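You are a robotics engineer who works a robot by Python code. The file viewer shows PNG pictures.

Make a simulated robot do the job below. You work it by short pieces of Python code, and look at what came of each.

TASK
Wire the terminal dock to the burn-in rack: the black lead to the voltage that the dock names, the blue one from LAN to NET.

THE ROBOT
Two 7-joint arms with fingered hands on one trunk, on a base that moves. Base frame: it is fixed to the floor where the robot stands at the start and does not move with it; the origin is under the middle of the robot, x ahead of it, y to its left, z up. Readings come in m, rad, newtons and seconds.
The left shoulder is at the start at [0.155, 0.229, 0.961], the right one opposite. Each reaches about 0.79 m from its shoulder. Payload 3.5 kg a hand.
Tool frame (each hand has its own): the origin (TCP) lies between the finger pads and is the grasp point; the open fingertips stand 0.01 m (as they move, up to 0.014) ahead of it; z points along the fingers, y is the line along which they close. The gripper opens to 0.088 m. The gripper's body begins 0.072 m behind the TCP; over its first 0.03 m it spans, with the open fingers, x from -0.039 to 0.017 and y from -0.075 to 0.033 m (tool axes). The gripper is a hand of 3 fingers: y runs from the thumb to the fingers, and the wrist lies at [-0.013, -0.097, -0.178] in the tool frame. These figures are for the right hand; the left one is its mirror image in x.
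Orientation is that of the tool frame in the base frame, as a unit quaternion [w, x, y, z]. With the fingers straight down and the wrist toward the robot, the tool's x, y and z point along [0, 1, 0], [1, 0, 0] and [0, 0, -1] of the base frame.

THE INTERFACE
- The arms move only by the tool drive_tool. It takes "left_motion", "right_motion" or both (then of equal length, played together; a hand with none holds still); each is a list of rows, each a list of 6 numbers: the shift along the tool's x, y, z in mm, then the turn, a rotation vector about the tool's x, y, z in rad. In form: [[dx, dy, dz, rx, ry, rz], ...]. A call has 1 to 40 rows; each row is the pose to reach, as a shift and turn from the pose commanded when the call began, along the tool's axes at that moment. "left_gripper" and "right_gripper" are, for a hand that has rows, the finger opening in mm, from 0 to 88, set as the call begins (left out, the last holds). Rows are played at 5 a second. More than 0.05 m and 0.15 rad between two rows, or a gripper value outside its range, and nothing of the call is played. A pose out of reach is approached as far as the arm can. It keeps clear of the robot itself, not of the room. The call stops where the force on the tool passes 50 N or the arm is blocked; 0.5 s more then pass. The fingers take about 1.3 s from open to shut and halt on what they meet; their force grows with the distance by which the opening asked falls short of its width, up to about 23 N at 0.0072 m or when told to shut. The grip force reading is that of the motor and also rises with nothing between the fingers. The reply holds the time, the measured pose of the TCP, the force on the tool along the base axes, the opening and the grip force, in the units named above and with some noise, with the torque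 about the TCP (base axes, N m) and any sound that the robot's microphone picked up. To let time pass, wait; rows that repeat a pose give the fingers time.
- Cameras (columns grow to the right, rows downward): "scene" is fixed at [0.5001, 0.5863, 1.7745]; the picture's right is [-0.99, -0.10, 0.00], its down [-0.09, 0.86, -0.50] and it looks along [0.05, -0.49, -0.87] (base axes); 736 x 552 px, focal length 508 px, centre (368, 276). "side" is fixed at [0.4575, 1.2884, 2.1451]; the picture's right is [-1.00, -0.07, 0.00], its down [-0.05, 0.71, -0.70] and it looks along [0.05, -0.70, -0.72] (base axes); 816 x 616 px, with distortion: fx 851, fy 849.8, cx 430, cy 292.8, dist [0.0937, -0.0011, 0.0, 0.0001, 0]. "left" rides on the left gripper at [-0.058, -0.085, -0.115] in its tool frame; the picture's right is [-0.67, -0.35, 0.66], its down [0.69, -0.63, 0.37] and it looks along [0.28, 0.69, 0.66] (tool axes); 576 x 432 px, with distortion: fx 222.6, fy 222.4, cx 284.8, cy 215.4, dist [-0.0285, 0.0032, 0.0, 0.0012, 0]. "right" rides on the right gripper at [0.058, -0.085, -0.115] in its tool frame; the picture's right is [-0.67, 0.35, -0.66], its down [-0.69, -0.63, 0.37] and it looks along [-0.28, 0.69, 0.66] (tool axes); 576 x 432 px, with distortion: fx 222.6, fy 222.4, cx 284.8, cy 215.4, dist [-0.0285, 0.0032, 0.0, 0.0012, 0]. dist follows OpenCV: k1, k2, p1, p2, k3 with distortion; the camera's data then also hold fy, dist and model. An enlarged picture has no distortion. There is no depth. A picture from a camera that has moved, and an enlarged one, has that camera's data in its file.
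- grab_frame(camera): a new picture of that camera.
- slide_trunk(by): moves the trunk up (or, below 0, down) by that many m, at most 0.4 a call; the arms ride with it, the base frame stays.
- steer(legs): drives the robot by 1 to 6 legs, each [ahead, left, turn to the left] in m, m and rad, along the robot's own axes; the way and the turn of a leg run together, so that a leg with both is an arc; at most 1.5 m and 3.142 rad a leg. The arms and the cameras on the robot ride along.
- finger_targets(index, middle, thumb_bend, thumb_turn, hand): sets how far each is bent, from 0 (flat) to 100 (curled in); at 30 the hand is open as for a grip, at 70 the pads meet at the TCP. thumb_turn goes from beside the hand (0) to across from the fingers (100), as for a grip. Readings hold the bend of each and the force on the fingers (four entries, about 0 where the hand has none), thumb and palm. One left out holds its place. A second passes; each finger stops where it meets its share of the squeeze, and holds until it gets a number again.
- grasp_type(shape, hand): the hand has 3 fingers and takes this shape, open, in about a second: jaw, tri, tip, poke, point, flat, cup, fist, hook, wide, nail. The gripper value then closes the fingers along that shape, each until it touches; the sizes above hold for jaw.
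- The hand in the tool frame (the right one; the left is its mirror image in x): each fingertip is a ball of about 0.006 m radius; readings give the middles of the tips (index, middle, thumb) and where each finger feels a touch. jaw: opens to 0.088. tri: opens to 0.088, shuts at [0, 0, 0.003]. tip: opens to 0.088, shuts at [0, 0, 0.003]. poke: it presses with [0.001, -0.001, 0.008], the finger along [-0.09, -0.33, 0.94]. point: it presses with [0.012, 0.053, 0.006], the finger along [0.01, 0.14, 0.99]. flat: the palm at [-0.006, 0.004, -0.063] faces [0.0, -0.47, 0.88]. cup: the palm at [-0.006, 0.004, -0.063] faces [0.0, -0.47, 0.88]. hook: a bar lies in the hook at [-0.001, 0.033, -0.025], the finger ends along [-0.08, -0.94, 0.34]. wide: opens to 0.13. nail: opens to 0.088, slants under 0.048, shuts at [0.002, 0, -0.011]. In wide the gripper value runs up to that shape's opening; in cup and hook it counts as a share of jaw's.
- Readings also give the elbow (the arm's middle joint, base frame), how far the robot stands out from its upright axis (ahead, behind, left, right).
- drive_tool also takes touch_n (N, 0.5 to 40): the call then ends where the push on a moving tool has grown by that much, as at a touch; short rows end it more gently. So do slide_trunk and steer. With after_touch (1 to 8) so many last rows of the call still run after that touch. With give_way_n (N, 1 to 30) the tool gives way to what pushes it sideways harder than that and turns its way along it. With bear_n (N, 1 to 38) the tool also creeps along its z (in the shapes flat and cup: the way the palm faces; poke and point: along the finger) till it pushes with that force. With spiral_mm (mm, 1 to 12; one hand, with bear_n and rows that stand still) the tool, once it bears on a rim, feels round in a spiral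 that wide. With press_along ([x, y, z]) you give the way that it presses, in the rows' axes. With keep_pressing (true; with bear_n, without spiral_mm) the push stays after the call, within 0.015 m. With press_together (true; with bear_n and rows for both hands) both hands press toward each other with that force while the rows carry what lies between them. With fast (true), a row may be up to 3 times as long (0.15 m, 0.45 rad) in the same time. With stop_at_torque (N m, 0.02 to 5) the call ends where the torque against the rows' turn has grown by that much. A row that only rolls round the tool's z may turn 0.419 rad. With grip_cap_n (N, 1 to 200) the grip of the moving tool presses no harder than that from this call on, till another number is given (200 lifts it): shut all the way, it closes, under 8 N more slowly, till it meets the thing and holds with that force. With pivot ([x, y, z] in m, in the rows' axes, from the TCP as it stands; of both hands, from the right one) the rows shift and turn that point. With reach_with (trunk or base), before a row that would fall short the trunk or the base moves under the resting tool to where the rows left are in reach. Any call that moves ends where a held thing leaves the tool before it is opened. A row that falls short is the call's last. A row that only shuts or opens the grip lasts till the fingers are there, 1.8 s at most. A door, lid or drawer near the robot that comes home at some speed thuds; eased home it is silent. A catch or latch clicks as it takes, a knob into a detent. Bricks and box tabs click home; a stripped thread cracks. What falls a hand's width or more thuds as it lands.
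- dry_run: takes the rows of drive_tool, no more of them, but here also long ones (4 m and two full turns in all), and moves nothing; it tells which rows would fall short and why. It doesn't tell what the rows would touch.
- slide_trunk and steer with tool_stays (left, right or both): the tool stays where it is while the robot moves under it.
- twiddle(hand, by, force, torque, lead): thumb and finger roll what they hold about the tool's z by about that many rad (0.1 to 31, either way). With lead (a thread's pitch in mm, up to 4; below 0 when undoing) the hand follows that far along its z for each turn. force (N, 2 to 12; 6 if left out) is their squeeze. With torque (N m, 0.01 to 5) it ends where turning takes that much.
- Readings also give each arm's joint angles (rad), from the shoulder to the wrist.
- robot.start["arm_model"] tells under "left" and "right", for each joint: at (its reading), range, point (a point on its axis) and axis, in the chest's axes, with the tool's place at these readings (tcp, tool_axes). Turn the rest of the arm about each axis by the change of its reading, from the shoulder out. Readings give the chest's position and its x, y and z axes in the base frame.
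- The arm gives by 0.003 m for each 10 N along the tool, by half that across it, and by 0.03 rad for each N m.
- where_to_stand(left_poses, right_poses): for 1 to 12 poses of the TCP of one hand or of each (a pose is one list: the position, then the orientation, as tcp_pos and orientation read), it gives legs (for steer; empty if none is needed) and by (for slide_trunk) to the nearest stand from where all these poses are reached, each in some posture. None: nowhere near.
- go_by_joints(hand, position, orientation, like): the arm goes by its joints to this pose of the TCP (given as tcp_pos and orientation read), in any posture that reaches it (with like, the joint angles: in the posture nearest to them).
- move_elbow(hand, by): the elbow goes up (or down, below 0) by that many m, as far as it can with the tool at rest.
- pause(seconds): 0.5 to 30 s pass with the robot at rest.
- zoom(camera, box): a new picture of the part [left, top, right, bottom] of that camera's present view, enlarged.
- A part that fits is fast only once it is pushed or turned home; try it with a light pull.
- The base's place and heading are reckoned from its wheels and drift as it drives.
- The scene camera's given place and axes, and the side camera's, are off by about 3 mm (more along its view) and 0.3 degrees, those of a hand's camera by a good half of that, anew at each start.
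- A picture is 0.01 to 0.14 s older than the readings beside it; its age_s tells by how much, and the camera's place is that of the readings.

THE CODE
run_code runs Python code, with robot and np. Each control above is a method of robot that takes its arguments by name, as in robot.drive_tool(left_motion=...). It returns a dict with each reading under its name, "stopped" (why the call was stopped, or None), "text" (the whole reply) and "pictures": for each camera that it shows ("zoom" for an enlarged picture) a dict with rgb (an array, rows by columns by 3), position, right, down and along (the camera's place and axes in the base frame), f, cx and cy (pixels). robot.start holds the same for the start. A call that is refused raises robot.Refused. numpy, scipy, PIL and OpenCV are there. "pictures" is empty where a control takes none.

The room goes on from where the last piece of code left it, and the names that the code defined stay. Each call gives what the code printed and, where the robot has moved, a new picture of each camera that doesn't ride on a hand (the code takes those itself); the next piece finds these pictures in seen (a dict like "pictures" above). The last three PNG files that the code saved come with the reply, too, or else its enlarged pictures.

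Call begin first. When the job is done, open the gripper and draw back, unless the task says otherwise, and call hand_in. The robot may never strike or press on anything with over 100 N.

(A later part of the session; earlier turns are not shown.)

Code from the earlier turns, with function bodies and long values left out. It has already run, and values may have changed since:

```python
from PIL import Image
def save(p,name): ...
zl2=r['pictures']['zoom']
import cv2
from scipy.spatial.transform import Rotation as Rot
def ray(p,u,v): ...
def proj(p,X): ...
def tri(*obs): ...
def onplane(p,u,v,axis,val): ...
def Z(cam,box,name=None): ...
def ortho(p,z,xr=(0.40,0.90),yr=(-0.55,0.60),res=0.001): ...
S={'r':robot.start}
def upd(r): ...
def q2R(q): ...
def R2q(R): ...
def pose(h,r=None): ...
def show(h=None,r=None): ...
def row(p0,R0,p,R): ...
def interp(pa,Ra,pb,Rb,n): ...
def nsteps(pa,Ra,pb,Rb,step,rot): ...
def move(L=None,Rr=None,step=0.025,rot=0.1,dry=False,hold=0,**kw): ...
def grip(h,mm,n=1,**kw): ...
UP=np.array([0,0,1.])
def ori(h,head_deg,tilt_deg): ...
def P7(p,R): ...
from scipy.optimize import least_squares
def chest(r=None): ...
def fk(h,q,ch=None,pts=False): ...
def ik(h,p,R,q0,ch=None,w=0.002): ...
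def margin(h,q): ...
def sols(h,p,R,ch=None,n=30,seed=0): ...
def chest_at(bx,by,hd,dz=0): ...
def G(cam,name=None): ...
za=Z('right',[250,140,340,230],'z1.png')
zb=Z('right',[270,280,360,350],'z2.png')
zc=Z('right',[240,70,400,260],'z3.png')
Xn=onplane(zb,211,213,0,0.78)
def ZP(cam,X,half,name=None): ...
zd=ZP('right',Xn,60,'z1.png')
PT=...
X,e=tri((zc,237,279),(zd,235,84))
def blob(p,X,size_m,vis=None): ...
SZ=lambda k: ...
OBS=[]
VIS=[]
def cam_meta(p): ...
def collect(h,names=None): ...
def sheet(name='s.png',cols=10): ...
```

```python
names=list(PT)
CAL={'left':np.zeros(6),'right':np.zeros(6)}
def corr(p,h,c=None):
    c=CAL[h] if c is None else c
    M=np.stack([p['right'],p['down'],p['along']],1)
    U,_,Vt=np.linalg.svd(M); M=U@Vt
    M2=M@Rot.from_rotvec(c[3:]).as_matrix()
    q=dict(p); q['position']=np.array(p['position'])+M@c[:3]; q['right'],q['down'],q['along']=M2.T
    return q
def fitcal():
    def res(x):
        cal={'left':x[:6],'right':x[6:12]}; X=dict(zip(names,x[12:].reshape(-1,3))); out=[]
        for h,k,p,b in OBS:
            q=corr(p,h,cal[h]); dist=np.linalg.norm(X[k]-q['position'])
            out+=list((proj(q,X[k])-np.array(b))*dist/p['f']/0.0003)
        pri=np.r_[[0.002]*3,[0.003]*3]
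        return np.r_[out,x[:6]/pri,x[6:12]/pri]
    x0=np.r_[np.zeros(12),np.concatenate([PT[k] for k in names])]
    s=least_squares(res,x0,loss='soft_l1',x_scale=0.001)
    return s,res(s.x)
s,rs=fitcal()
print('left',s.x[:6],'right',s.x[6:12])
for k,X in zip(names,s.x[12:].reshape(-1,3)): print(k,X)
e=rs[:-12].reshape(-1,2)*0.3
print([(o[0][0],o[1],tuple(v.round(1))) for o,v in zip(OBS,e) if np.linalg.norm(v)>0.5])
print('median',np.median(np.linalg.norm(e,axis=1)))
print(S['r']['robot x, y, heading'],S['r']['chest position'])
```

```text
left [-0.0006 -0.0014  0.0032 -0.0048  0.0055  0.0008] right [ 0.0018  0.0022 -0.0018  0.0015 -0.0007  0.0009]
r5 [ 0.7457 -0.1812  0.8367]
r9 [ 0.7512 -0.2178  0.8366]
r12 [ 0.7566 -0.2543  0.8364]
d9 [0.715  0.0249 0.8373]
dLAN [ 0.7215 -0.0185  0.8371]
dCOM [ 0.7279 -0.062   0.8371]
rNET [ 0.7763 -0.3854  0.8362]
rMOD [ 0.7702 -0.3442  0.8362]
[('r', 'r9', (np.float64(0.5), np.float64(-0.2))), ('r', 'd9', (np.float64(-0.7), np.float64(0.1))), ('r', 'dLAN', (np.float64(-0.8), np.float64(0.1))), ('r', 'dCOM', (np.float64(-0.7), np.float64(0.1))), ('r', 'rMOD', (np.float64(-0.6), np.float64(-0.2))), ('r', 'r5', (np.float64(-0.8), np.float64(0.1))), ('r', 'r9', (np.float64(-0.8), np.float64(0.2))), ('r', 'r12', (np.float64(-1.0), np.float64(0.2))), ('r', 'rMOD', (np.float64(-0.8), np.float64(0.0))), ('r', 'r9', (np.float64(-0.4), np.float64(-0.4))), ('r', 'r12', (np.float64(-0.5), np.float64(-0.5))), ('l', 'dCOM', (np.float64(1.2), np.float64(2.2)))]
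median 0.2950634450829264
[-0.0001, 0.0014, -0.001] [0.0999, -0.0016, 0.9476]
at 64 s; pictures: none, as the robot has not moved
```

```python
CAL['left']=s.x[:6].copy(); CAL['right']=s.x[6:12].copy()
for k,X in zip(names,s.x[12:].reshape(-1,3)): PT[k]=X.copy()
HD=8.5; D=np.array([np.cos(np.radians(HD)),np.sin(np.radians(HD)),0]); LV=np.array([-D[1],D[0],0])
def ZC(cam,X,half=48,name=None):
    p=ZP(cam,X,half,name); return corr(p,cam) if cam in CAL else p
def rect(p,O,ex,ey,w=0.08,hh=0.05,res=0.000125,grid=0.01,marks=()):
    # picture of the plane through O; right=ex, up=ey; labels in mm
    xs=np.arange(-w/2,w/2,res); ys=np.arange(hh/2,-hh/2,-res); A,B=np.meshgrid(xs,ys)
    P=np.array(O)+A[...,None]*np.array(ex)+B[...,None]*np.array(ey)-np.array(p['position'])
    c=np.stack([P@np.array(p['right']),P@np.array(p['down']),P@np.array(p['along'])],-1)
    x=c[...,0]/c[...,2];y=c[...,1]/c[...,2]
    if p.get('dist') is not None:
        k1,k2,p1,p2,k3=p['dist']; r2=x*x+y*y; s_=1+k1*r2+k2*r2*r2+k3*r2**3
        x,y=x*s_+2*p1*x*y+p2*(r2+2*x*x), y*s_+p1*(r2+2*y*y)+2*p2*x*y
    u=(p['f']*x+p['cx']).astype(np.float32); v=(p.get('fy',p['f'])*y+p['cy']).astype(np.float32)
    im=cv2.remap(np.asarray(p['rgb']).astype(np.uint8),u,v,cv2.INTER_CUBIC)
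    im=(255*(im/255.)**0.75).astype(np.uint8); ov=im.copy()
    for g in np.arange(-np.floor(w/2/grid),np.floor(w/2/grid)+1)*grid:
        c_=int(round((g+w/2)/res)); cv2.line(ov,(c_,0),(c_,im.shape[0]),(255,255,0) if abs(g)>1e-9 else (255,0,0),1); cv2.putText(im,'%d'%round(g*1000),(c_+2,12),0,0.4,(255,0,0),1); cv2.putText(ov,'%d'%round(g*1000),(c_+2,12),0,0.4,(255,0,0),1)
    for g in np.arange(-np.floor(hh/2/grid),np.floor(hh/2/grid)+1)*grid:
        r_=int(round((hh/2-g)/res)); cv2.line(ov,(0,r_),(im.shape[1],r_),(255,255,0) if abs(g)>1e-9 else (255,0,0),1); cv2.putText(im,'%d'%round(g*1000),(2,r_-2),0,0.4,(255,0,0),1); cv2.putText(ov,'%d'%round(g*1000),(2,r_-2),0,0.4,(255,0,0),1)
    return cv2.addWeighted(im,0.55,ov,0.45,0)
def hv(deg): return np.array([np.cos(np.radians(deg)),np.sin(np.radians(deg)),0])
def out(ims,name='o.png',cols=2):
    ims=list(ims)+[np.zeros_like(ims[0])]*((-len(ims))%cols)
    Image.fromarray(np.vstack([np.hstack(ims[i:i+cols]) for i in range(0,len(ims),cols)])).save(name)
A0=np.array([0.7007,0.120,0.8065]); hA=-80
B0=np.array([0.6393,0.4655,0.8065]); hB=100
move(L=([0.66,0.16,0.90],ori('left',80,10)),step=0.02,hold=2)
pa1=ZC('left',A0,60)
move(L=([0.66,0.22,0.90],ori('left',20,10)),step=0.02,hold=2)
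pa2=ZC('left',A0,60)
move(L=([0.62,0.44,0.92],ori('left',60,15)),step=0.02,hold=2)
pb1=ZC('left',B0,60)
move(L=(B0+UP*0.06,ori('left',hB,15)),step=0.02,hold=2,left_gripper=35); show('left'); print(S['r']['left_joint angles'],S['r']['left_elbow'])
pb2=ZC('left',B0,60)
out([rect(pa1,A0,hv(hA),hv(hA+90)),rect(pa2,A0,hv(hA),hv(hA+90)),rect(pb1,B0,hv(hB),hv(hB+90)),rect(pb2,B0,hv(hB),hv(hB+90))])
for p_,O in((pa1,A0),(pa2,A0),(pb1,B0),(pb2,B0)): print(p_['position']-O)
```

```text
left p [0.6387 0.4675 0.8646] x [-0.17   0.949  0.264] y [0.984 0.176 0.004] F [-0.1, -0.2, -0.5] gap 0.034 gf 0.1 ff [0.0, 0.0, 0.0, 0.1, 0.1, 0.0]
[1.283, 1.566, -0.506, 1.648, 1.623, -1.721, 1.021] [0.2844, 0.5057, 0.9626]
[-0.1358 -0.0194  0.1941]
[-0.1389  0.1508  0.1949]
[-0.1341 -0.0582  0.2072]
[-0.0652 -0.0982  0.1542]
at 74 s; pictures: scene, side, o.png
```

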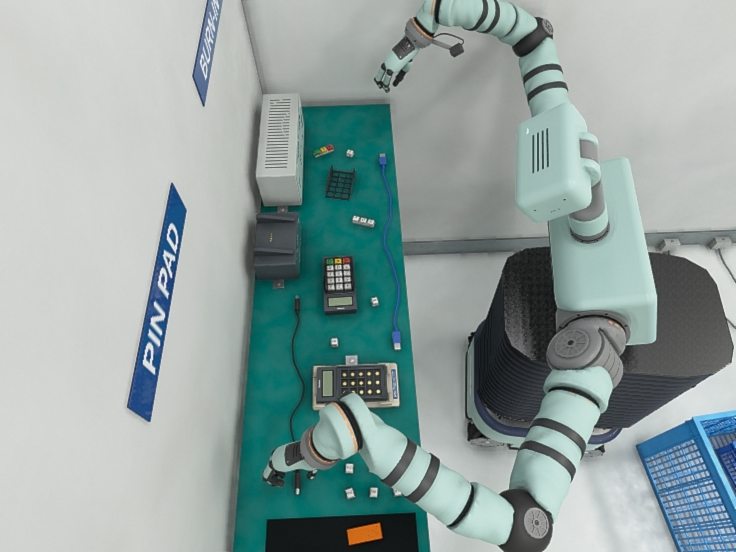

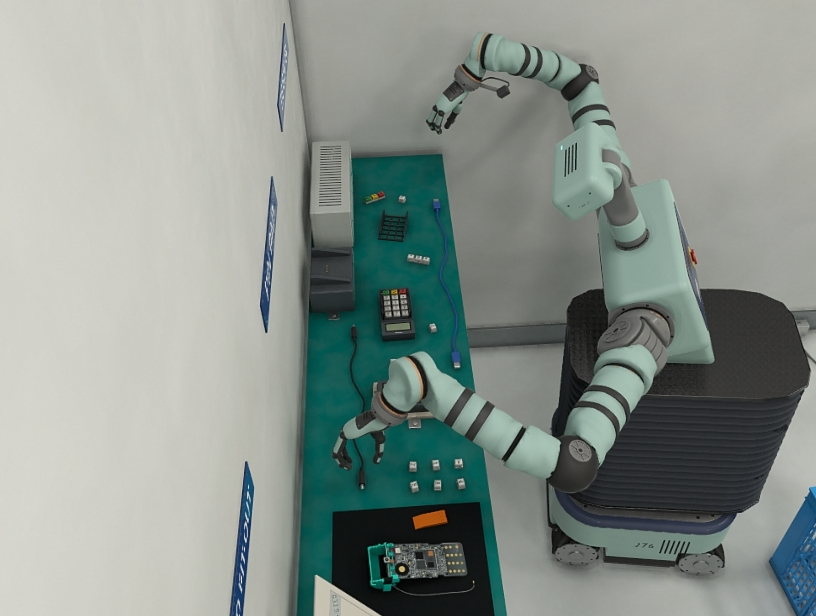

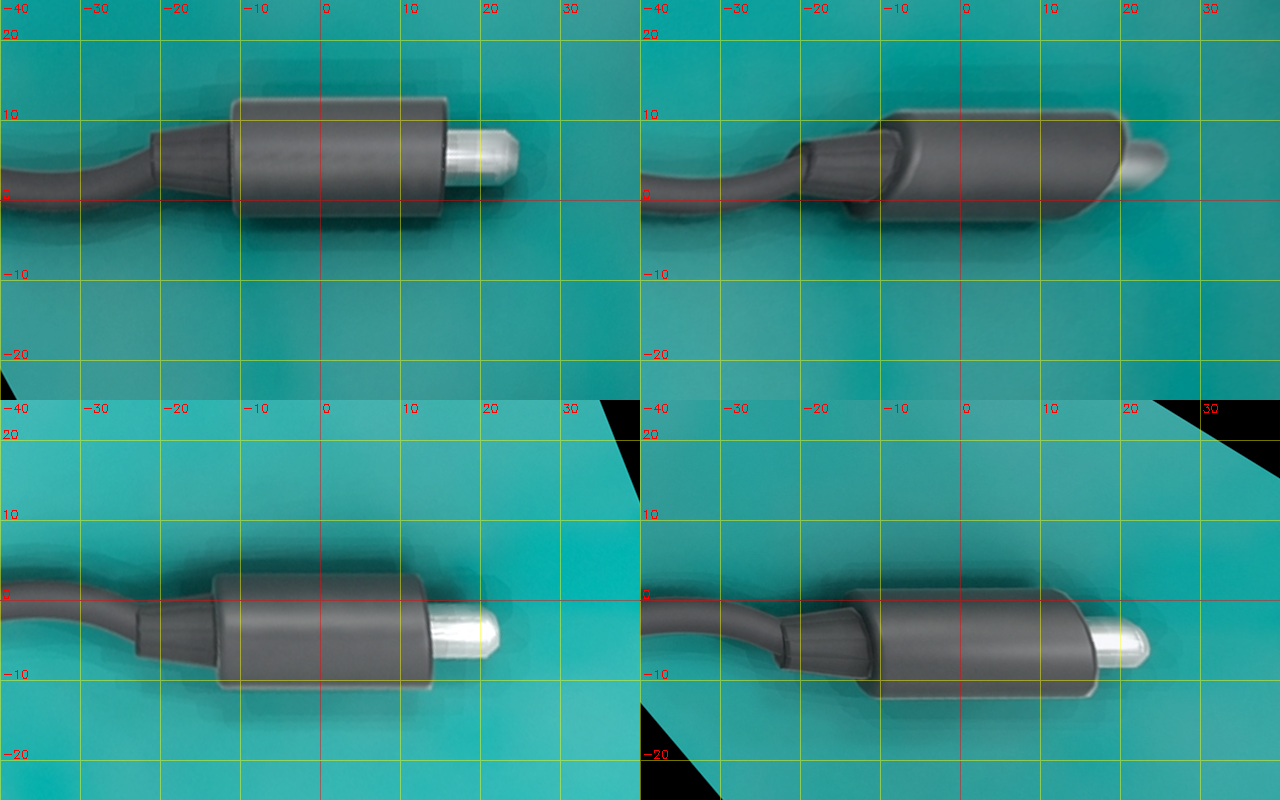

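```python
TB=10
Bc=B0+hv(hB)*0.0008+hv(hB+90)*(-0.0049)
Ac=A0+hv(hA)*0.0025+hv(hA+90)*(0.0050)
gB=Bc-hv(hB)*0.003
RB=ori('left',hB+0.3,TB)
move(L=([gB[0],gB[1],0.828],RB),step=0.01,hold=2,left_gripper=28); show('left')
move(L=([gB[0],gB[1],0.826],RB),step=0.01,hold=2); show('left')
pb3=ZC('left',Bc,60,'z1.png')
r=move(L=([gB[0],gB[1],0.804],RB),step=0.002,touch_n=2.0); show('left'); print(r['text'])
pb4=ZC('left',Bc,60,'z2.png')
out([rect(pb3,Bc,hv(hB),hv(hB+90)),rect(pb4,Bc,hv(hB),hv(hB+90))])
```

```text
left p [0.6454 0.4613 0.8275] x [-0.171  0.97   0.173] y [ 0.985  0.174 -0.002] F [0.5, -0.4, 0.2] gap 0.0274 gf 0.1 ff [0.0, 0.1, 0.0, 0.0, 0.0, 0.0]
left p [0.6449 0.465  0.8281] x [-0.179  0.969  0.171] y [ 0.983  0.183 -0.003] F [-0.1, 0.3, 0.2] gap 0.0274 gf 0.0 ff [0.0, 0.0, 0.0, 0.0, 0.0, 0.0]
STOPPED: stopped in row 11 (left hand): the force on the tool changed by as much as was asked; the commanded pose now lies on the row's line, as far along as the tool got
left p [0.6453 0.4634 0.8121] x [-0.179  0.969  0.171] y [ 0.983  0.183 -0.003] F [0.6, -0.5, 0.0] gap 0.0275 gf 0.0 ff [0.0, 0.0, 0.1, 0.0, 0.0, 0.1]
STOPPED stopped in row 11 (left hand): the force on the tool changed by as much as was asked; the commanded pose now lies on the row's line, as far along as the tool got
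time: 79.0
left_tcp_pos: [0.6453, 0.4634, 0.8121]
left_orientation: [-0.067, 0.637, 0.766, 0.054]
left_ft_force: [0.6, -0.5, 0.0]
left_moment: [-0.02, 0.02, -0.01]
left_finger_gap: 0.0275
left_finger_force: 0.0
left_shape: jaw
left_bend: [58.0, 58.0, 57.0, 100.0]
left_finger forces: [0.0, 0.0, 0.1, 0.0, 0.0, 0.1]
left_fingertips: [[-0.0044, 0.0201, 0.0034], [0.0094, 0.0197, 0.003], [0.0001, -0.0199, 0.0016]]
left_joint angles: [1.141, 1.548, -0.49, 1.641, 1.559, -1.524, 1.007]
left_elbow: [0.2786, 0.5136, 0.9439]
right_tcp_pos: [0.5498, -0.3607, 0.998]
right_orientation: [0.117, 0.417, 0.9, -0.055]
right_ft_force: [0.0, -0.5, 0.4]
right_moment: [-0.03, -0.02, -0.03]
right_finger_gap: 0.0118
right_finger_force: 0.0
right_shape: jaw
right_bend: [64.0, 64.0, 64.0, 100.0]
right_finger forces: [0.1, 0.1, 0.1, 0.1, 0.0, 0.1]
right_fingertips: [[0.005, 0.0123, 0.0044], [-0.0091, 0.0118, 0.0039], [-0.0003, -0.0118, 0.0026]]
right_joint angles: [1.611, 1.836, -0.557, 1.81, 2.365, -1.649, 0.272]
right_elbow: [0.2246, -0.5162, 1.031]
left joints allow a turn about the tool's z of: [1.745, -1.396]
trunk travel left (down, up): [-0.049, 0.406]
robot x, y, heading: [-0.0001, 0.0014, -0.001]
stands out: [0.696, 0.247, 0.574, 0.581]
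chest position: [0.0999, 0.0006, 0.9453]
chest axes: [[0.9066, 0.0, -0.422], [0.0, 1.0, -0.0001], [0.422, 0.0001, 0.9066]]
stops so far: 1
stopped in row 11 (left hand): the force on the tool changed by as much as was asked; the commanded pose now lies on the row's line, as far along as the tool got
at 79 s; pictures: scene, side, z1.png, z2.png, o.png
```

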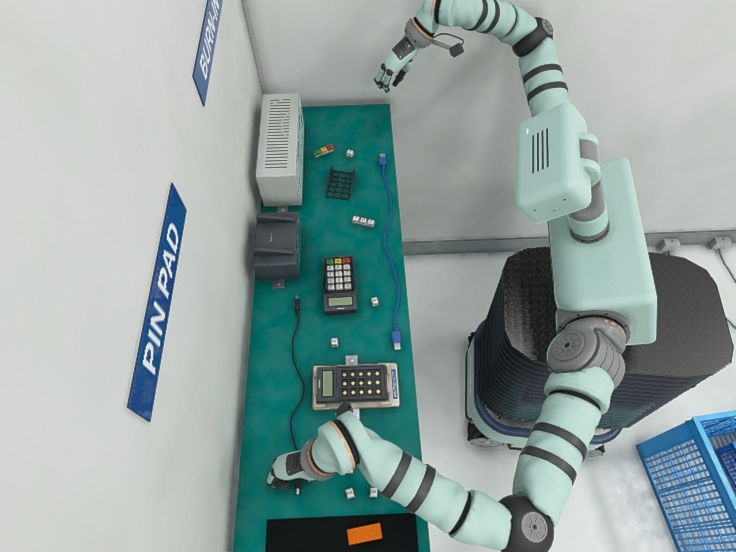

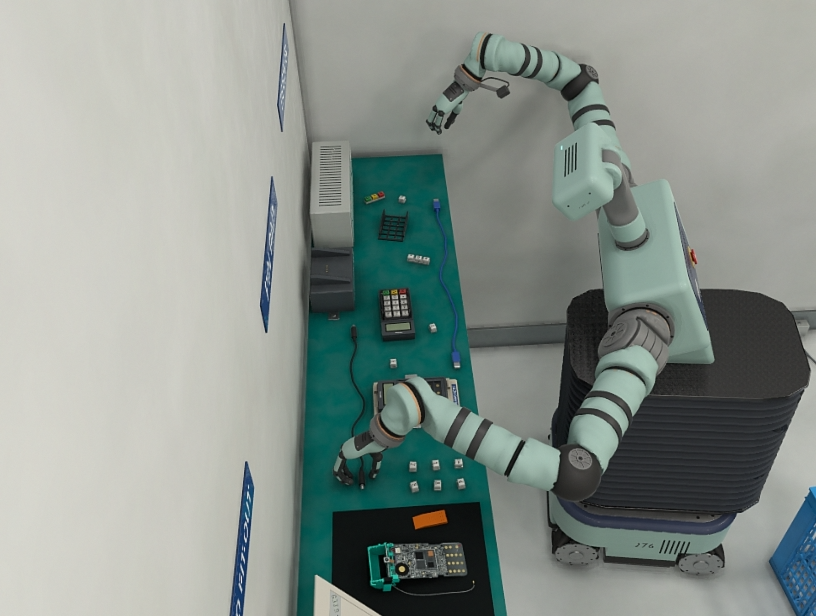

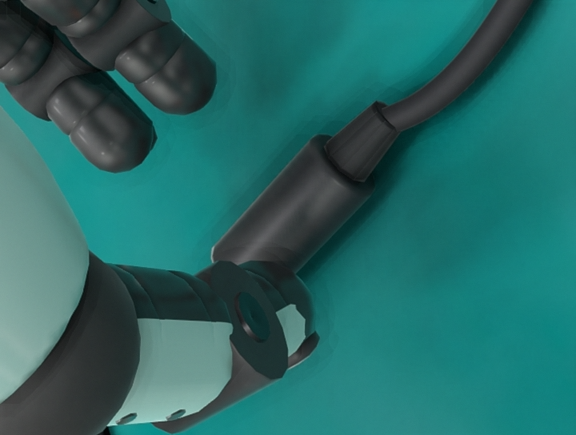

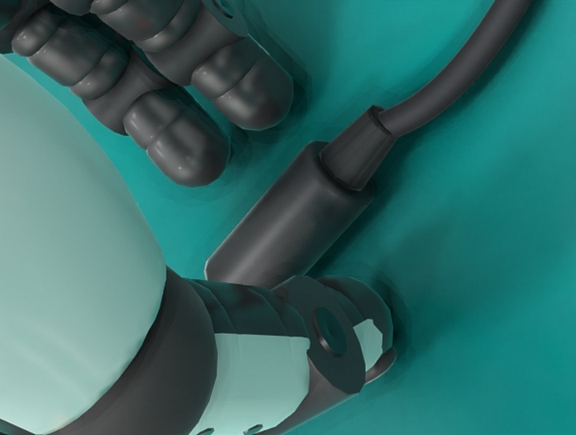

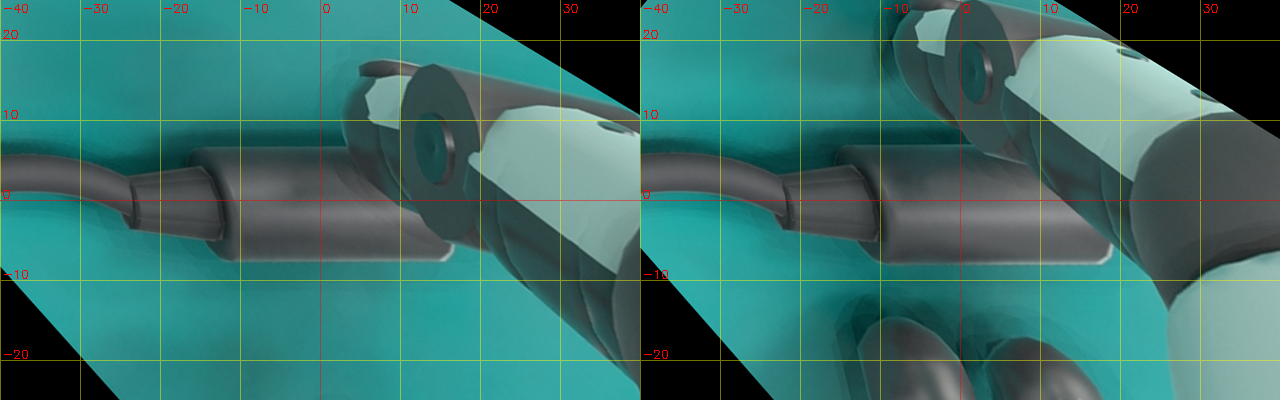

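```python
for i in range(4):
    r=upd(robot.pause(seconds=0.5)); print(r['left_tcp_pos'],r['left_orientation'],r['left_mean force'],r['chest position'])
def rel(h,dp,n=1,hold=0,drot=None,**kw):
    p,R=pose(h); d=R.T@np.array(dp,float)*1000; w=np.zeros(3) if drot is None else R.T@np.array(drot,float)
    rows=[[float(v) for v in np.r_[d,w]*(i+1)/n] for i in range(n)]; rows+=[rows[-1]]*hold
    r=upd(robot.drive_tool(**{h+'_motion':rows},**kw))
    if r['stopped']: print('STOPPED:',r['stopped'][:90])
    return r
for i in range(4):
    r=rel('left',[0,0,-0.0006],1,hold=3); print(r['left_tcp_pos'],r['left_mean force'],r['left_finger forces'],r['left_fingertips'])
    if r['left_mean force'][2]>1.0: break
print(gB)
```

```text
[0.6451, 0.4643, 0.811] [-0.067, 0.637, 0.766, 0.054] [0.77, -0.1, 0.28] [0.0997, 0.0004, 0.9454]
[0.6452, 0.4643, 0.811] [-0.067, 0.637, 0.766, 0.054] [0.34, 0.21, 1.03] [0.0998, 0.0005, 0.9454]
[0.6452, 0.4643, 0.811] [-0.067, 0.637, 0.766, 0.054] [0.05, 0.25, 1.19] [0.0998, 0.0004, 0.9454]
[0.6451, 0.4643, 0.8109] [-0.067, 0.637, 0.766, 0.054] [-0.47, -0.22, 1.16] [0.0997, 0.0004, 0.9454]
[0.6451, 0.4642, 0.8109] [-0.31, -0.15, 1.26] [1.5, 0.0, 0.0, 0.0, 0.1, 0.0] [[-0.0044, 0.0201, 0.0034], [0.0094, 0.0197, 0.003], [0.0001, -0.0199, 0.0016]]
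[0.6445 0.4642 0.8065]
at 82 s; pictures: scene, side
```

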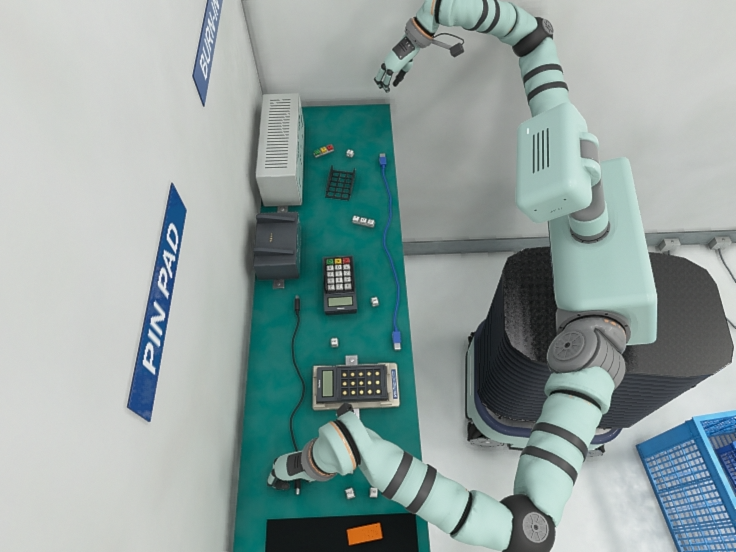

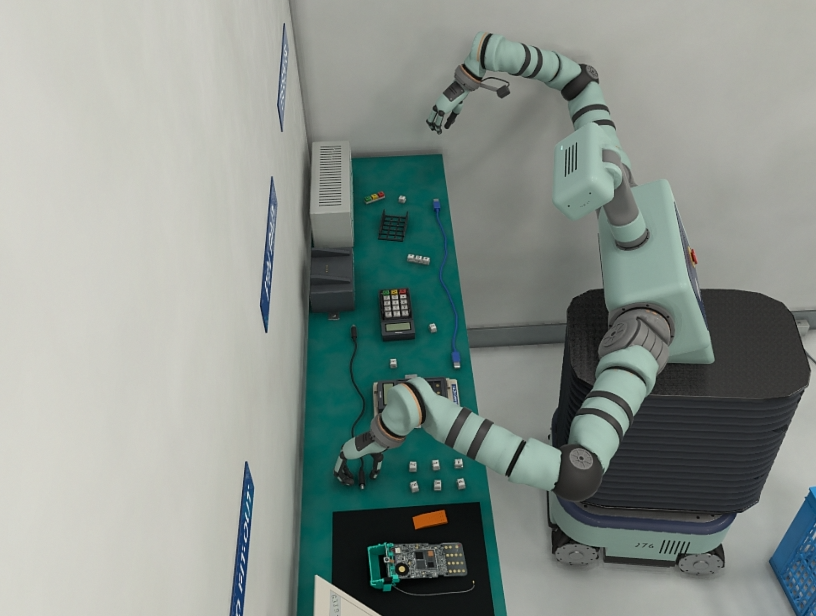

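```python
def settle(t=0.8): return upd(robot.pause(seconds=t))
def fing(h):
    r=S['r']; print('  tips',r[h+'_fingertips'],'gap',r[h+'_finger_gap'],'gf',r[h+'_finger_force'],'ff',r[h+'_finger forces'],'meanF',r.get(h+'_mean force'))
pb5=ZC('left',Bc,60)
grip('left',0,3,grip_cap_n=7); settle(0.5); show('left'); fing('left')
pb6=ZC('left',Bc,60,'z1.png')
grip('left',0,3,grip_cap_n=200); settle(0.5); show('left'); fing('left')
pb7=ZC('left',Bc,60,'z2.png')
out([rect(p_,Bc,hv(hB),hv(hB+90)) for p_ in (pb5,pb6,pb7)])
print(S['r']['text'])
```

```text
left p [0.6454 0.4638 0.8111] x [-0.17   0.97   0.174] y [ 0.985  0.173 -0.   ] F [0.5, -0.7, 2.1] gap 0.0069 gf 6.7 ff [4.5, 2.6, 0.0, 0.0, 7.6, 0.0]
  tips [[-0.0054, 0.0078, 0.0035], [0.0091, 0.0075, 0.0033], [0.0001, -0.0111, 0.0028]] gap 0.0069 gf 6.7 ff [4.5, 2.6, 0.0, 0.0, 7.6, 0.0] meanF [-0.23, 0.41, 1.91]
left p [0.6429 0.4632 0.8124] x [-0.17   0.97   0.173] y [ 0.985  0.173 -0.002] F [-0.4, -0.2, 3.1] gap 0.0034 gf 23.2 ff [14.5, 6.7, 0.0, 0.0, 22.7, 0.0]
  tips [[-0.0034, 0.0069, 0.0042], [0.0102, 0.0064, 0.0032], [0.0003, -0.0093, 0.0017]] gap 0.0034 gf 23.2 ff [14.5, 6.7, 0.0, 0.0, 22.7, 0.0] meanF [-0.65, -0.42, 3.26]
time: 85.4
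left_tcp_pos: [0.6429, 0.4632, 0.8124]
left_orientation: [-0.067, 0.641, 0.763, 0.055]
left_ft_force: [-0.4, -0.2, 3.1]
left_mean force: [-0.65, -0.42, 3.26]
left_moment: [-0.04, 0.02, 0.0]
left_finger_gap: 0.0034
left_finger_force: 23.2
left_shape: jaw
left_bend: [68.0, 70.0, 66.0, 100.0]
left_finger forces: [14.5, 6.7, 0.0, 0.0, 22.7, 0.0]
left_fingertips: [[-0.0034, 0.0069, 0.0042], [0.0102, 0.0064, 0.0032], [0.0003, -0.0093, 0.0017]]
left_touch: [[-0.0043, 0.0038, 0.0043], [0.0096, 0.0044, 0.0052], [0.0001, -0.0064, 0.0029]]
left_joint angles: [1.134, 1.552, -0.487, 1.641, 1.562, -1.511, 0.993]
left_elbow: [0.2745, 0.5148, 0.9428]
right_tcp_pos: [0.5495, -0.3613, 0.9979]
right_orientation: [0.118, 0.417, 0.9, -0.054]
right_ft_force: [0.2, 0.0, 0.1]
right_mean force: [-0.18, -0.07, 0.17]
right_moment: [0.01, 0.02, 0.01]
right_finger_gap: 0.0118
right_finger_force: 0.0
right_shape: jaw
right_bend: [64.0, 64.0, 64.0, 100.0]
right_finger forces: [0.0, 0.0, 0.0, 0.1, 0.0, 0.0]
right_fingertips: [[0.005, 0.0123, 0.0044], [-0.0091, 0.0118, 0.0039], [-0.0003, -0.0118, 0.0026]]
right_joint angles: [1.611, 1.836, -0.559, 1.81, 2.363, -1.649, 0.272]
right_elbow: [0.2273, -0.513, 1.0323]
trunk travel left (down, up): [-0.049, 0.406]
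robot x, y, heading: [-0.0001, 0.0014, -0.001]
stands out: [0.685, 0.247, 0.574, 0.582]
chest position: [0.0994, 0.0001, 0.9454]
chest axes: [[0.9069, 0.0001, -0.4213], [0.0001, 1.0, 0.0004], [0.4213, -0.0004, 0.9069]]
stops so far: 1
at 85 s; pictures: scene, side, z1.png, z2.png, o.png
```

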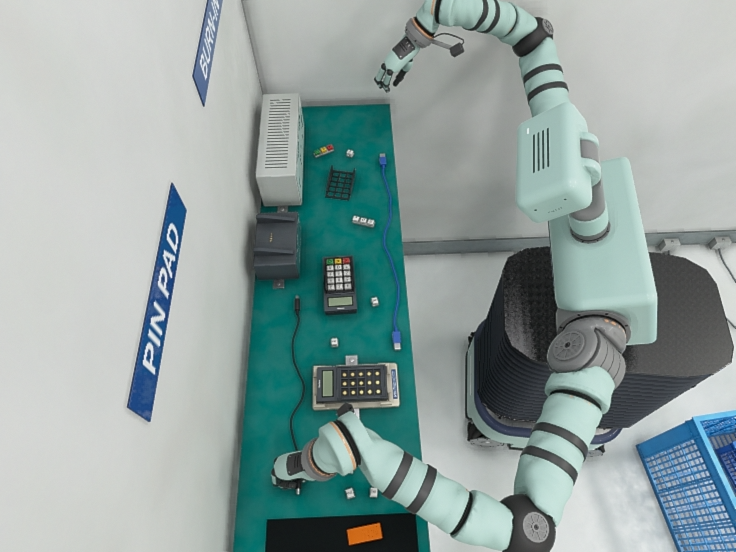

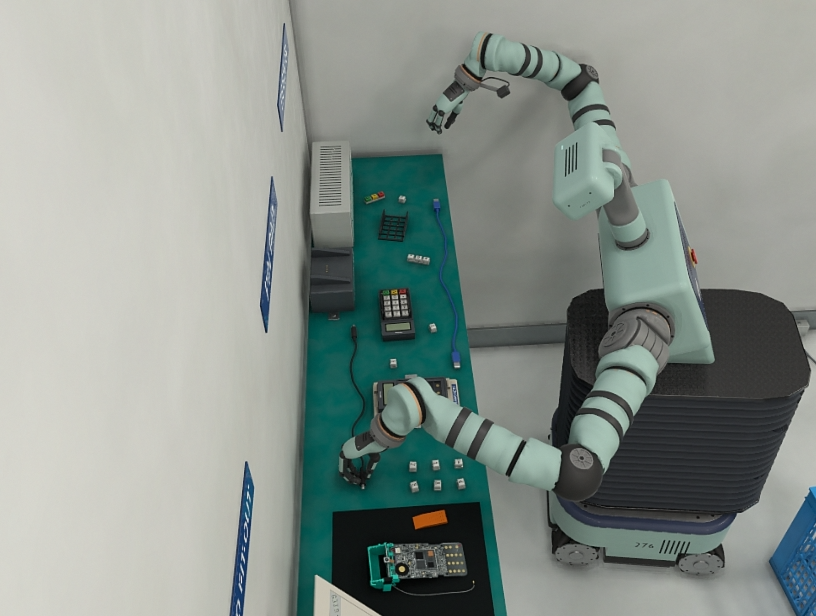

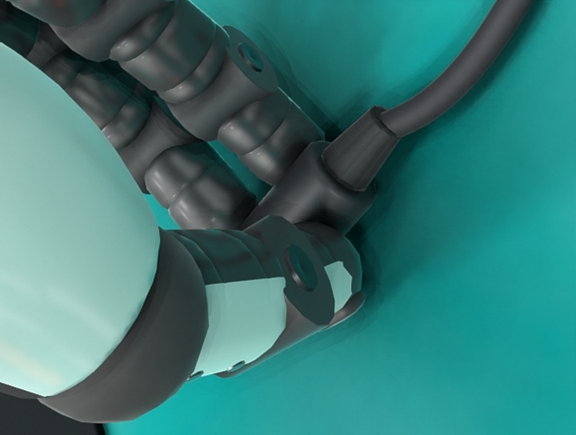

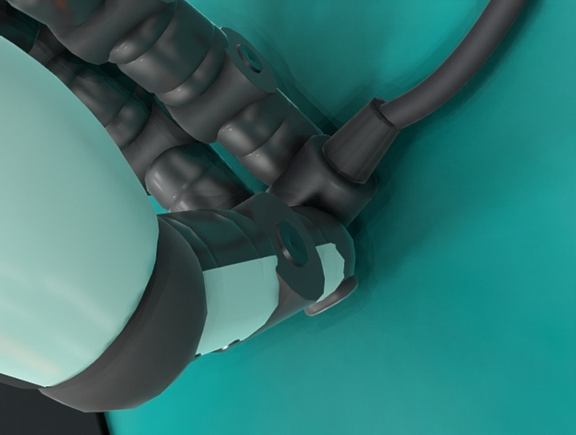

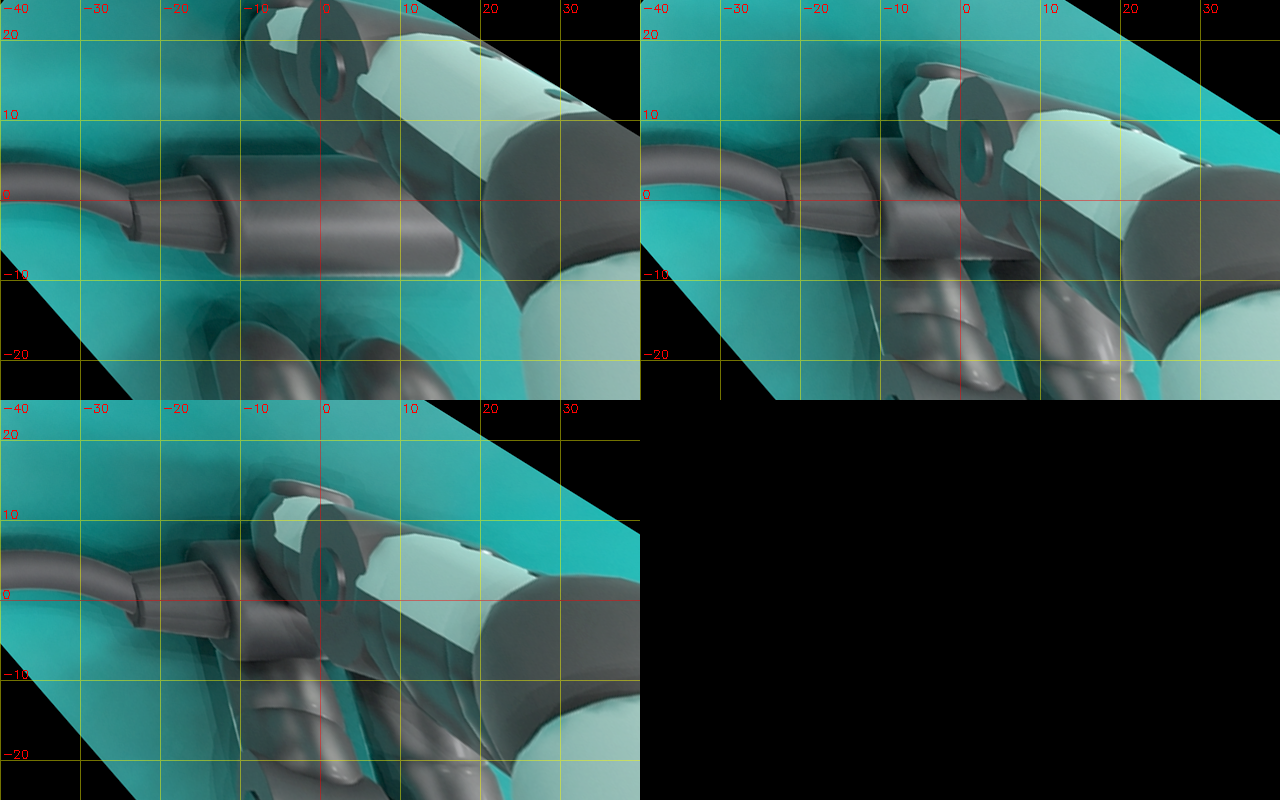

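```python
rel('left',[0,0,0.015],4); settle(1.0); show('left'); fing('left'); print(S['r'].get('left_touch'))
gA=Ac-hv(hA)*0.003; RA=ori('right',hA,TB)
move(Rr=([0.62,-0.05,0.97],ori('right',-70,12)),dry=True)
move(Rr=([0.62,-0.05,0.97],ori('right',-70,12)),step=0.025,right_gripper=28)
move(Rr=([gA[0],gA[1],0.86],RA),dry=True)
move(Rr=([gA[0],gA[1],0.81],RA),dry=True)
settle(); show(); fing('left'); print(S['r'].get('left_touch')); print(S['r']['right_joint angles'])
```

```text
STOPPED: stopped in row 4 (left hand): the held thing left the tool; the commanded pose is now the 
left p [0.6451 0.4631 0.8219] x [-0.17   0.97   0.173] y [ 0.985  0.173 -0.002] F [-0.5, -0.6, 0.0] gap 0.0 gf 22.9 ff [0.1, 0.1, 0.0, 0.0, 0.0, 0.1]
  tips [[-0.0041, -0.0004, 0.0018], [0.009, 0.0004, 0.0024], [0.0014, 0.0012, -0.0003]] gap 0.0 gf 22.9 ff [0.1, 0.1, 0.0, 0.0, 0.0, 0.1] meanF [0.1, -0.05, 0.03]
None
every row is in reach
right fingertips at the last pose, as now bent (base frame): [[0.63, -0.043, 0.964], [0.634, -0.056, 0.966], [0.609, -0.056, 0.966]]
every row is in reach
right fingertips at the last pose, as now bent (base frame): [[0.725, 0.128, 0.856], [0.727, 0.115, 0.858], [0.685, 0.117, 0.859]]
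every row is in reach
right fingertips at the last pose, as now bent (base frame): [[0.725, 0.128, 0.806], [0.727, 0.115, 0.808], [0.685, 0.117, 0.809]]
left p [0.644  0.4654 0.8217] x [-0.17   0.97   0.173] y [ 0.985  0.173 -0.002] F [-0.3, -0.4, 0.8] gap 0.0 gf 23.0 ff [0.0, 0.0, 0.1, 0.0, 0.1, 0.0]
right p [ 0.6193 -0.0507  0.9671] x [-0.335  0.919 -0.206] y [0.939 0.343 0.004] F [0.0, -0.3, 0.2] gap 0.0266 gf 0.0 ff [0.0, 0.1, 0.0, 0.0, 0.1, 0.0]
  tips [[-0.0041, -0.0004, 0.0018], [0.009, 0.0004, 0.0024], [0.0014, 0.0012, -0.0003]] gap 0.0 gf 23.0 ff [0.0, 0.0, 0.1, 0.0, 0.1, 0.0] meanF [-0.05, -0.44, 0.88]
None
[2.197, 0.88, -1.07, 1.662, 1.932, -2.014, 1.48]
at 92 s; pictures: scene, side
```

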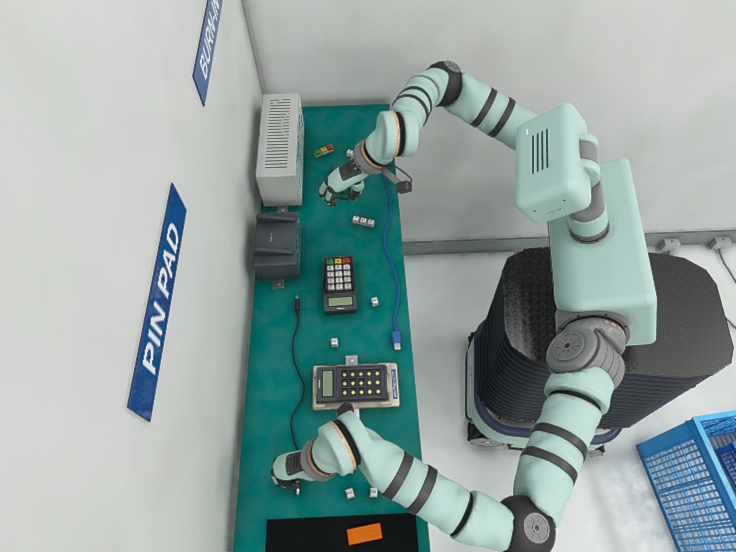

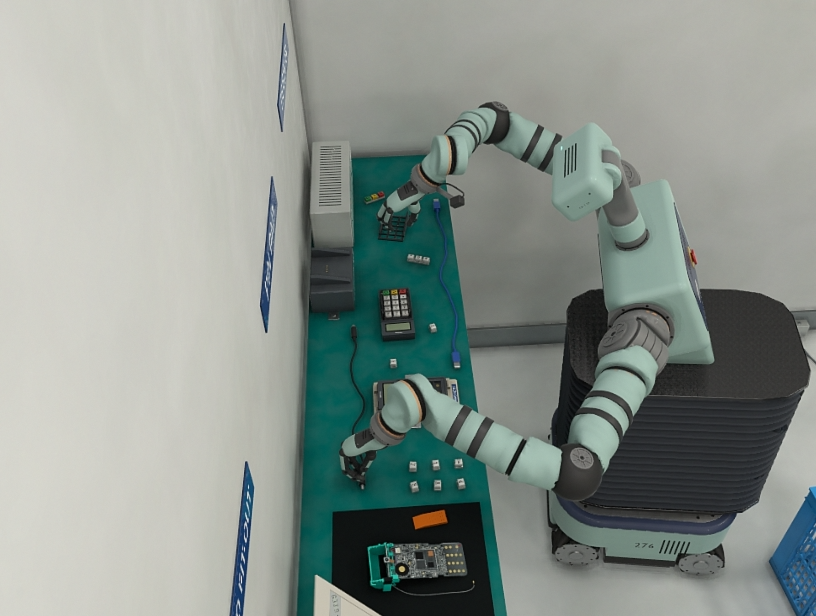

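```python
rel('left',[0,0,0.01],2)
grip('left',26,4); settle()
move(L=([gB[0],gB[1],0.83],ori('left',hB,3)),step=0.01); settle(1.0); show('left'); fing('left')
pb8=ZC('left',Bc,60,'z1.png')
ps=ZC('side',Bc,70,'z2.png')
out([rect(pb8,Bc,hv(hB),hv(hB+90)),rect(ps,Bc,hv(hB),hv(hB+90))])
```

```text
left p [0.6443 0.4651 0.8295] x [-0.172  0.984  0.054] y [ 0.985  0.172 -0.004] F [0.5, 0.8, -0.2] gap 0.0258 gf 0.1 ff [0.0, 0.0, 0.0, 0.0, 0.0, 0.0]
  tips [[-0.0054, 0.0194, 0.003], [0.0092, 0.0187, 0.0033], [0.0001, -0.0184, 0.0025]] gap 0.0258 gf 0.1 ff [0.0, 0.0, 0.0, 0.0, 0.0, 0.0] meanF [0.07, -0.07, -0.07]
at 98 s; pictures: scene, side, z1.png, z2.png, o.png
```

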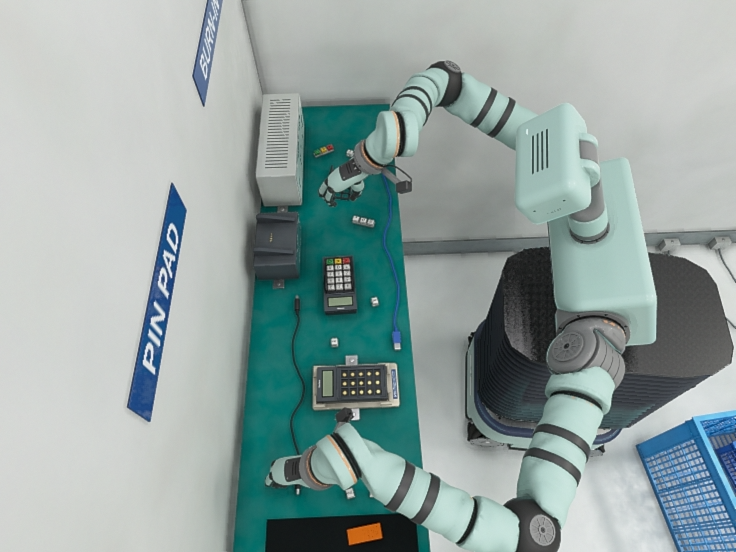

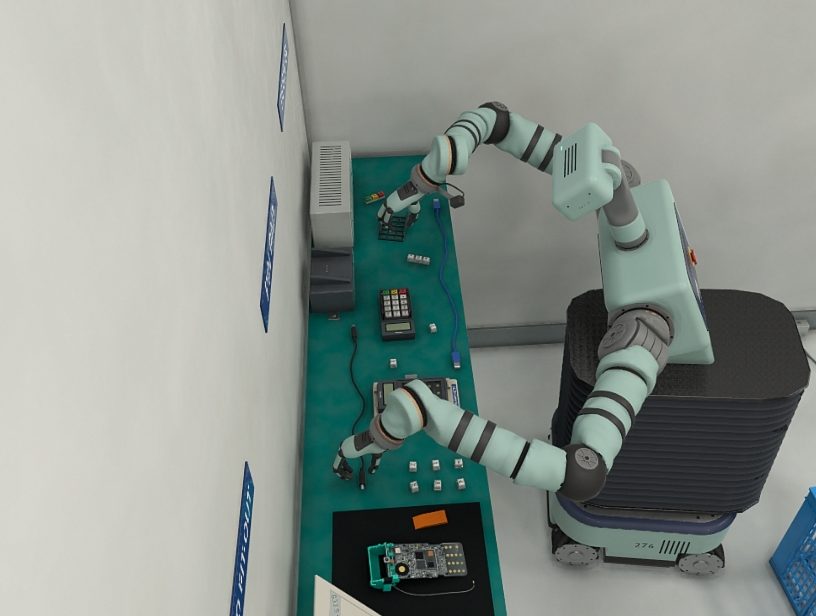

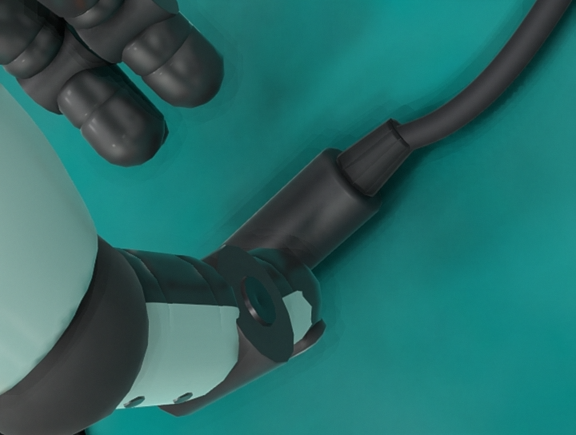

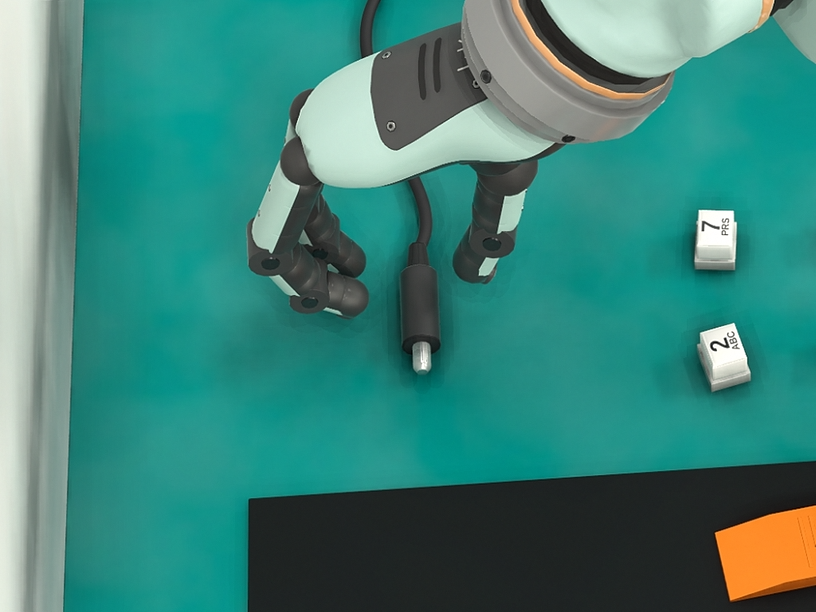

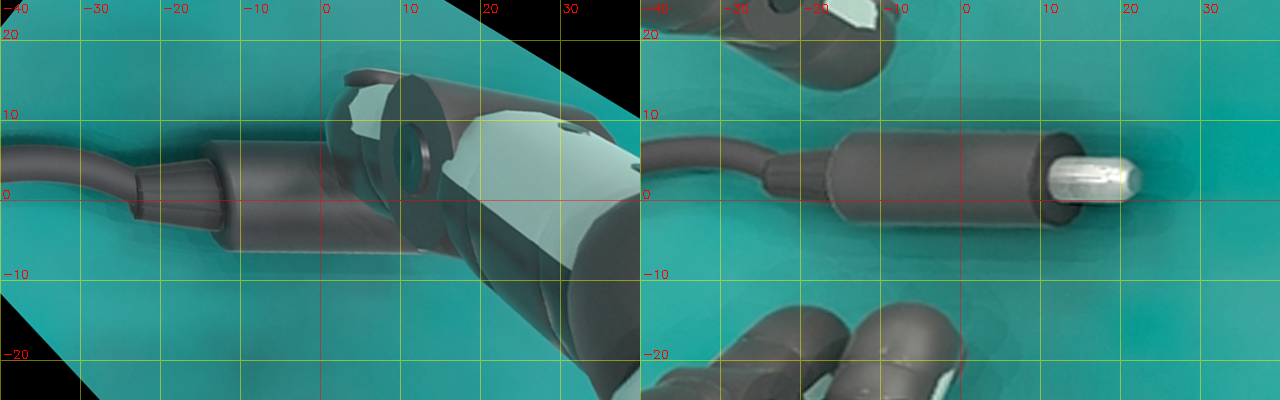

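```python
def ori2(h,hd,t,roll=0): return ori(h,hd,t)@Rot.from_euler('x',roll,degrees=True).as_matrix()
RB=ori2('left',hB,2,-3)
gB=Bc-hv(hB)*0.004+hv(hB+90)*0.0005
move(L=([gB[0],gB[1],0.8135],RB),step=0.004,left_gripper=22); settle(1.0); show('left'); fing('left')
r=upd(robot.drive_tool(left_motion=[[0]*6]*8,bear_n=3)); print(r['stopped']); show('left'); fing('left')
r=upd(robot.drive_tool(left_motion=[[0]*6]*10,bear_n=4,left_gripper=0,grip_cap_n=8)); print(r['stopped']); settle(0.5); show('left'); fing('left'); print(S['r'].get('left_touch'))
ps=ZC('side',Bc,70,'z2.png')
```

```text
left p [0.6457 0.4613 0.8135] x [-0.176  0.984  0.033] y [0.983 0.174 0.055] F [0.6, 0.1, 0.9] gap 0.0206 gf 0.1 ff [0.0, 0.0, 0.0, 0.1, 0.1, 0.0]
  tips [[-0.0053, 0.017, 0.0039], [0.009, 0.0171, 0.0034], [0.0001, -0.0186, 0.0025]] gap 0.0206 gf 0.1 ff [0.0, 0.0, 0.0, 0.1, 0.1, 0.0] meanF [-0.1, -0.01, 0.04]
None
left p [0.6458 0.4615 0.8111] x [-0.176  0.984  0.034] y [0.983 0.174 0.053] F [-0.4, 0.3, 3.6] gap 0.0214 gf 0.0 ff [0.0, 0.1, 0.1, 0.1, 3.3, 0.0]
  tips [[-0.0053, 0.017, 0.0039], [0.009, 0.0171, 0.0034], [0.0001, -0.0186, 0.0025]] gap 0.0214 gf 0.0 ff [0.0, 0.1, 0.1, 0.1, 3.3, 0.0] meanF [-0.08, -0.38, 1.97]
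None
left p [0.6458 0.4616 0.811 ] x [-0.173  0.984  0.031] y [0.984 0.171 0.052] F [-0.5, -0.3, 4.3] gap 0.004 gf 7.8 ff [6.9, 2.6, 0.0, 0.1, 12.2, 0.0]
  tips [[-0.0049, 0.0079, 0.0039], [0.0111, 0.0073, 0.0033], [0.0003, -0.0119, 0.0033]] gap 0.004 gf 7.8 ff [6.9, 2.6, 0.0, 0.1, 12.2, 0.0] meanF [-0.32, -1.26, 3.78]
[[-0.0045, 0.004, 0.0042], [0.0097, 0.0035, 0.0037], [-0.0002, -0.0093, 0.0042]]
at 106 s; pictures: scene, side, z2.png
```

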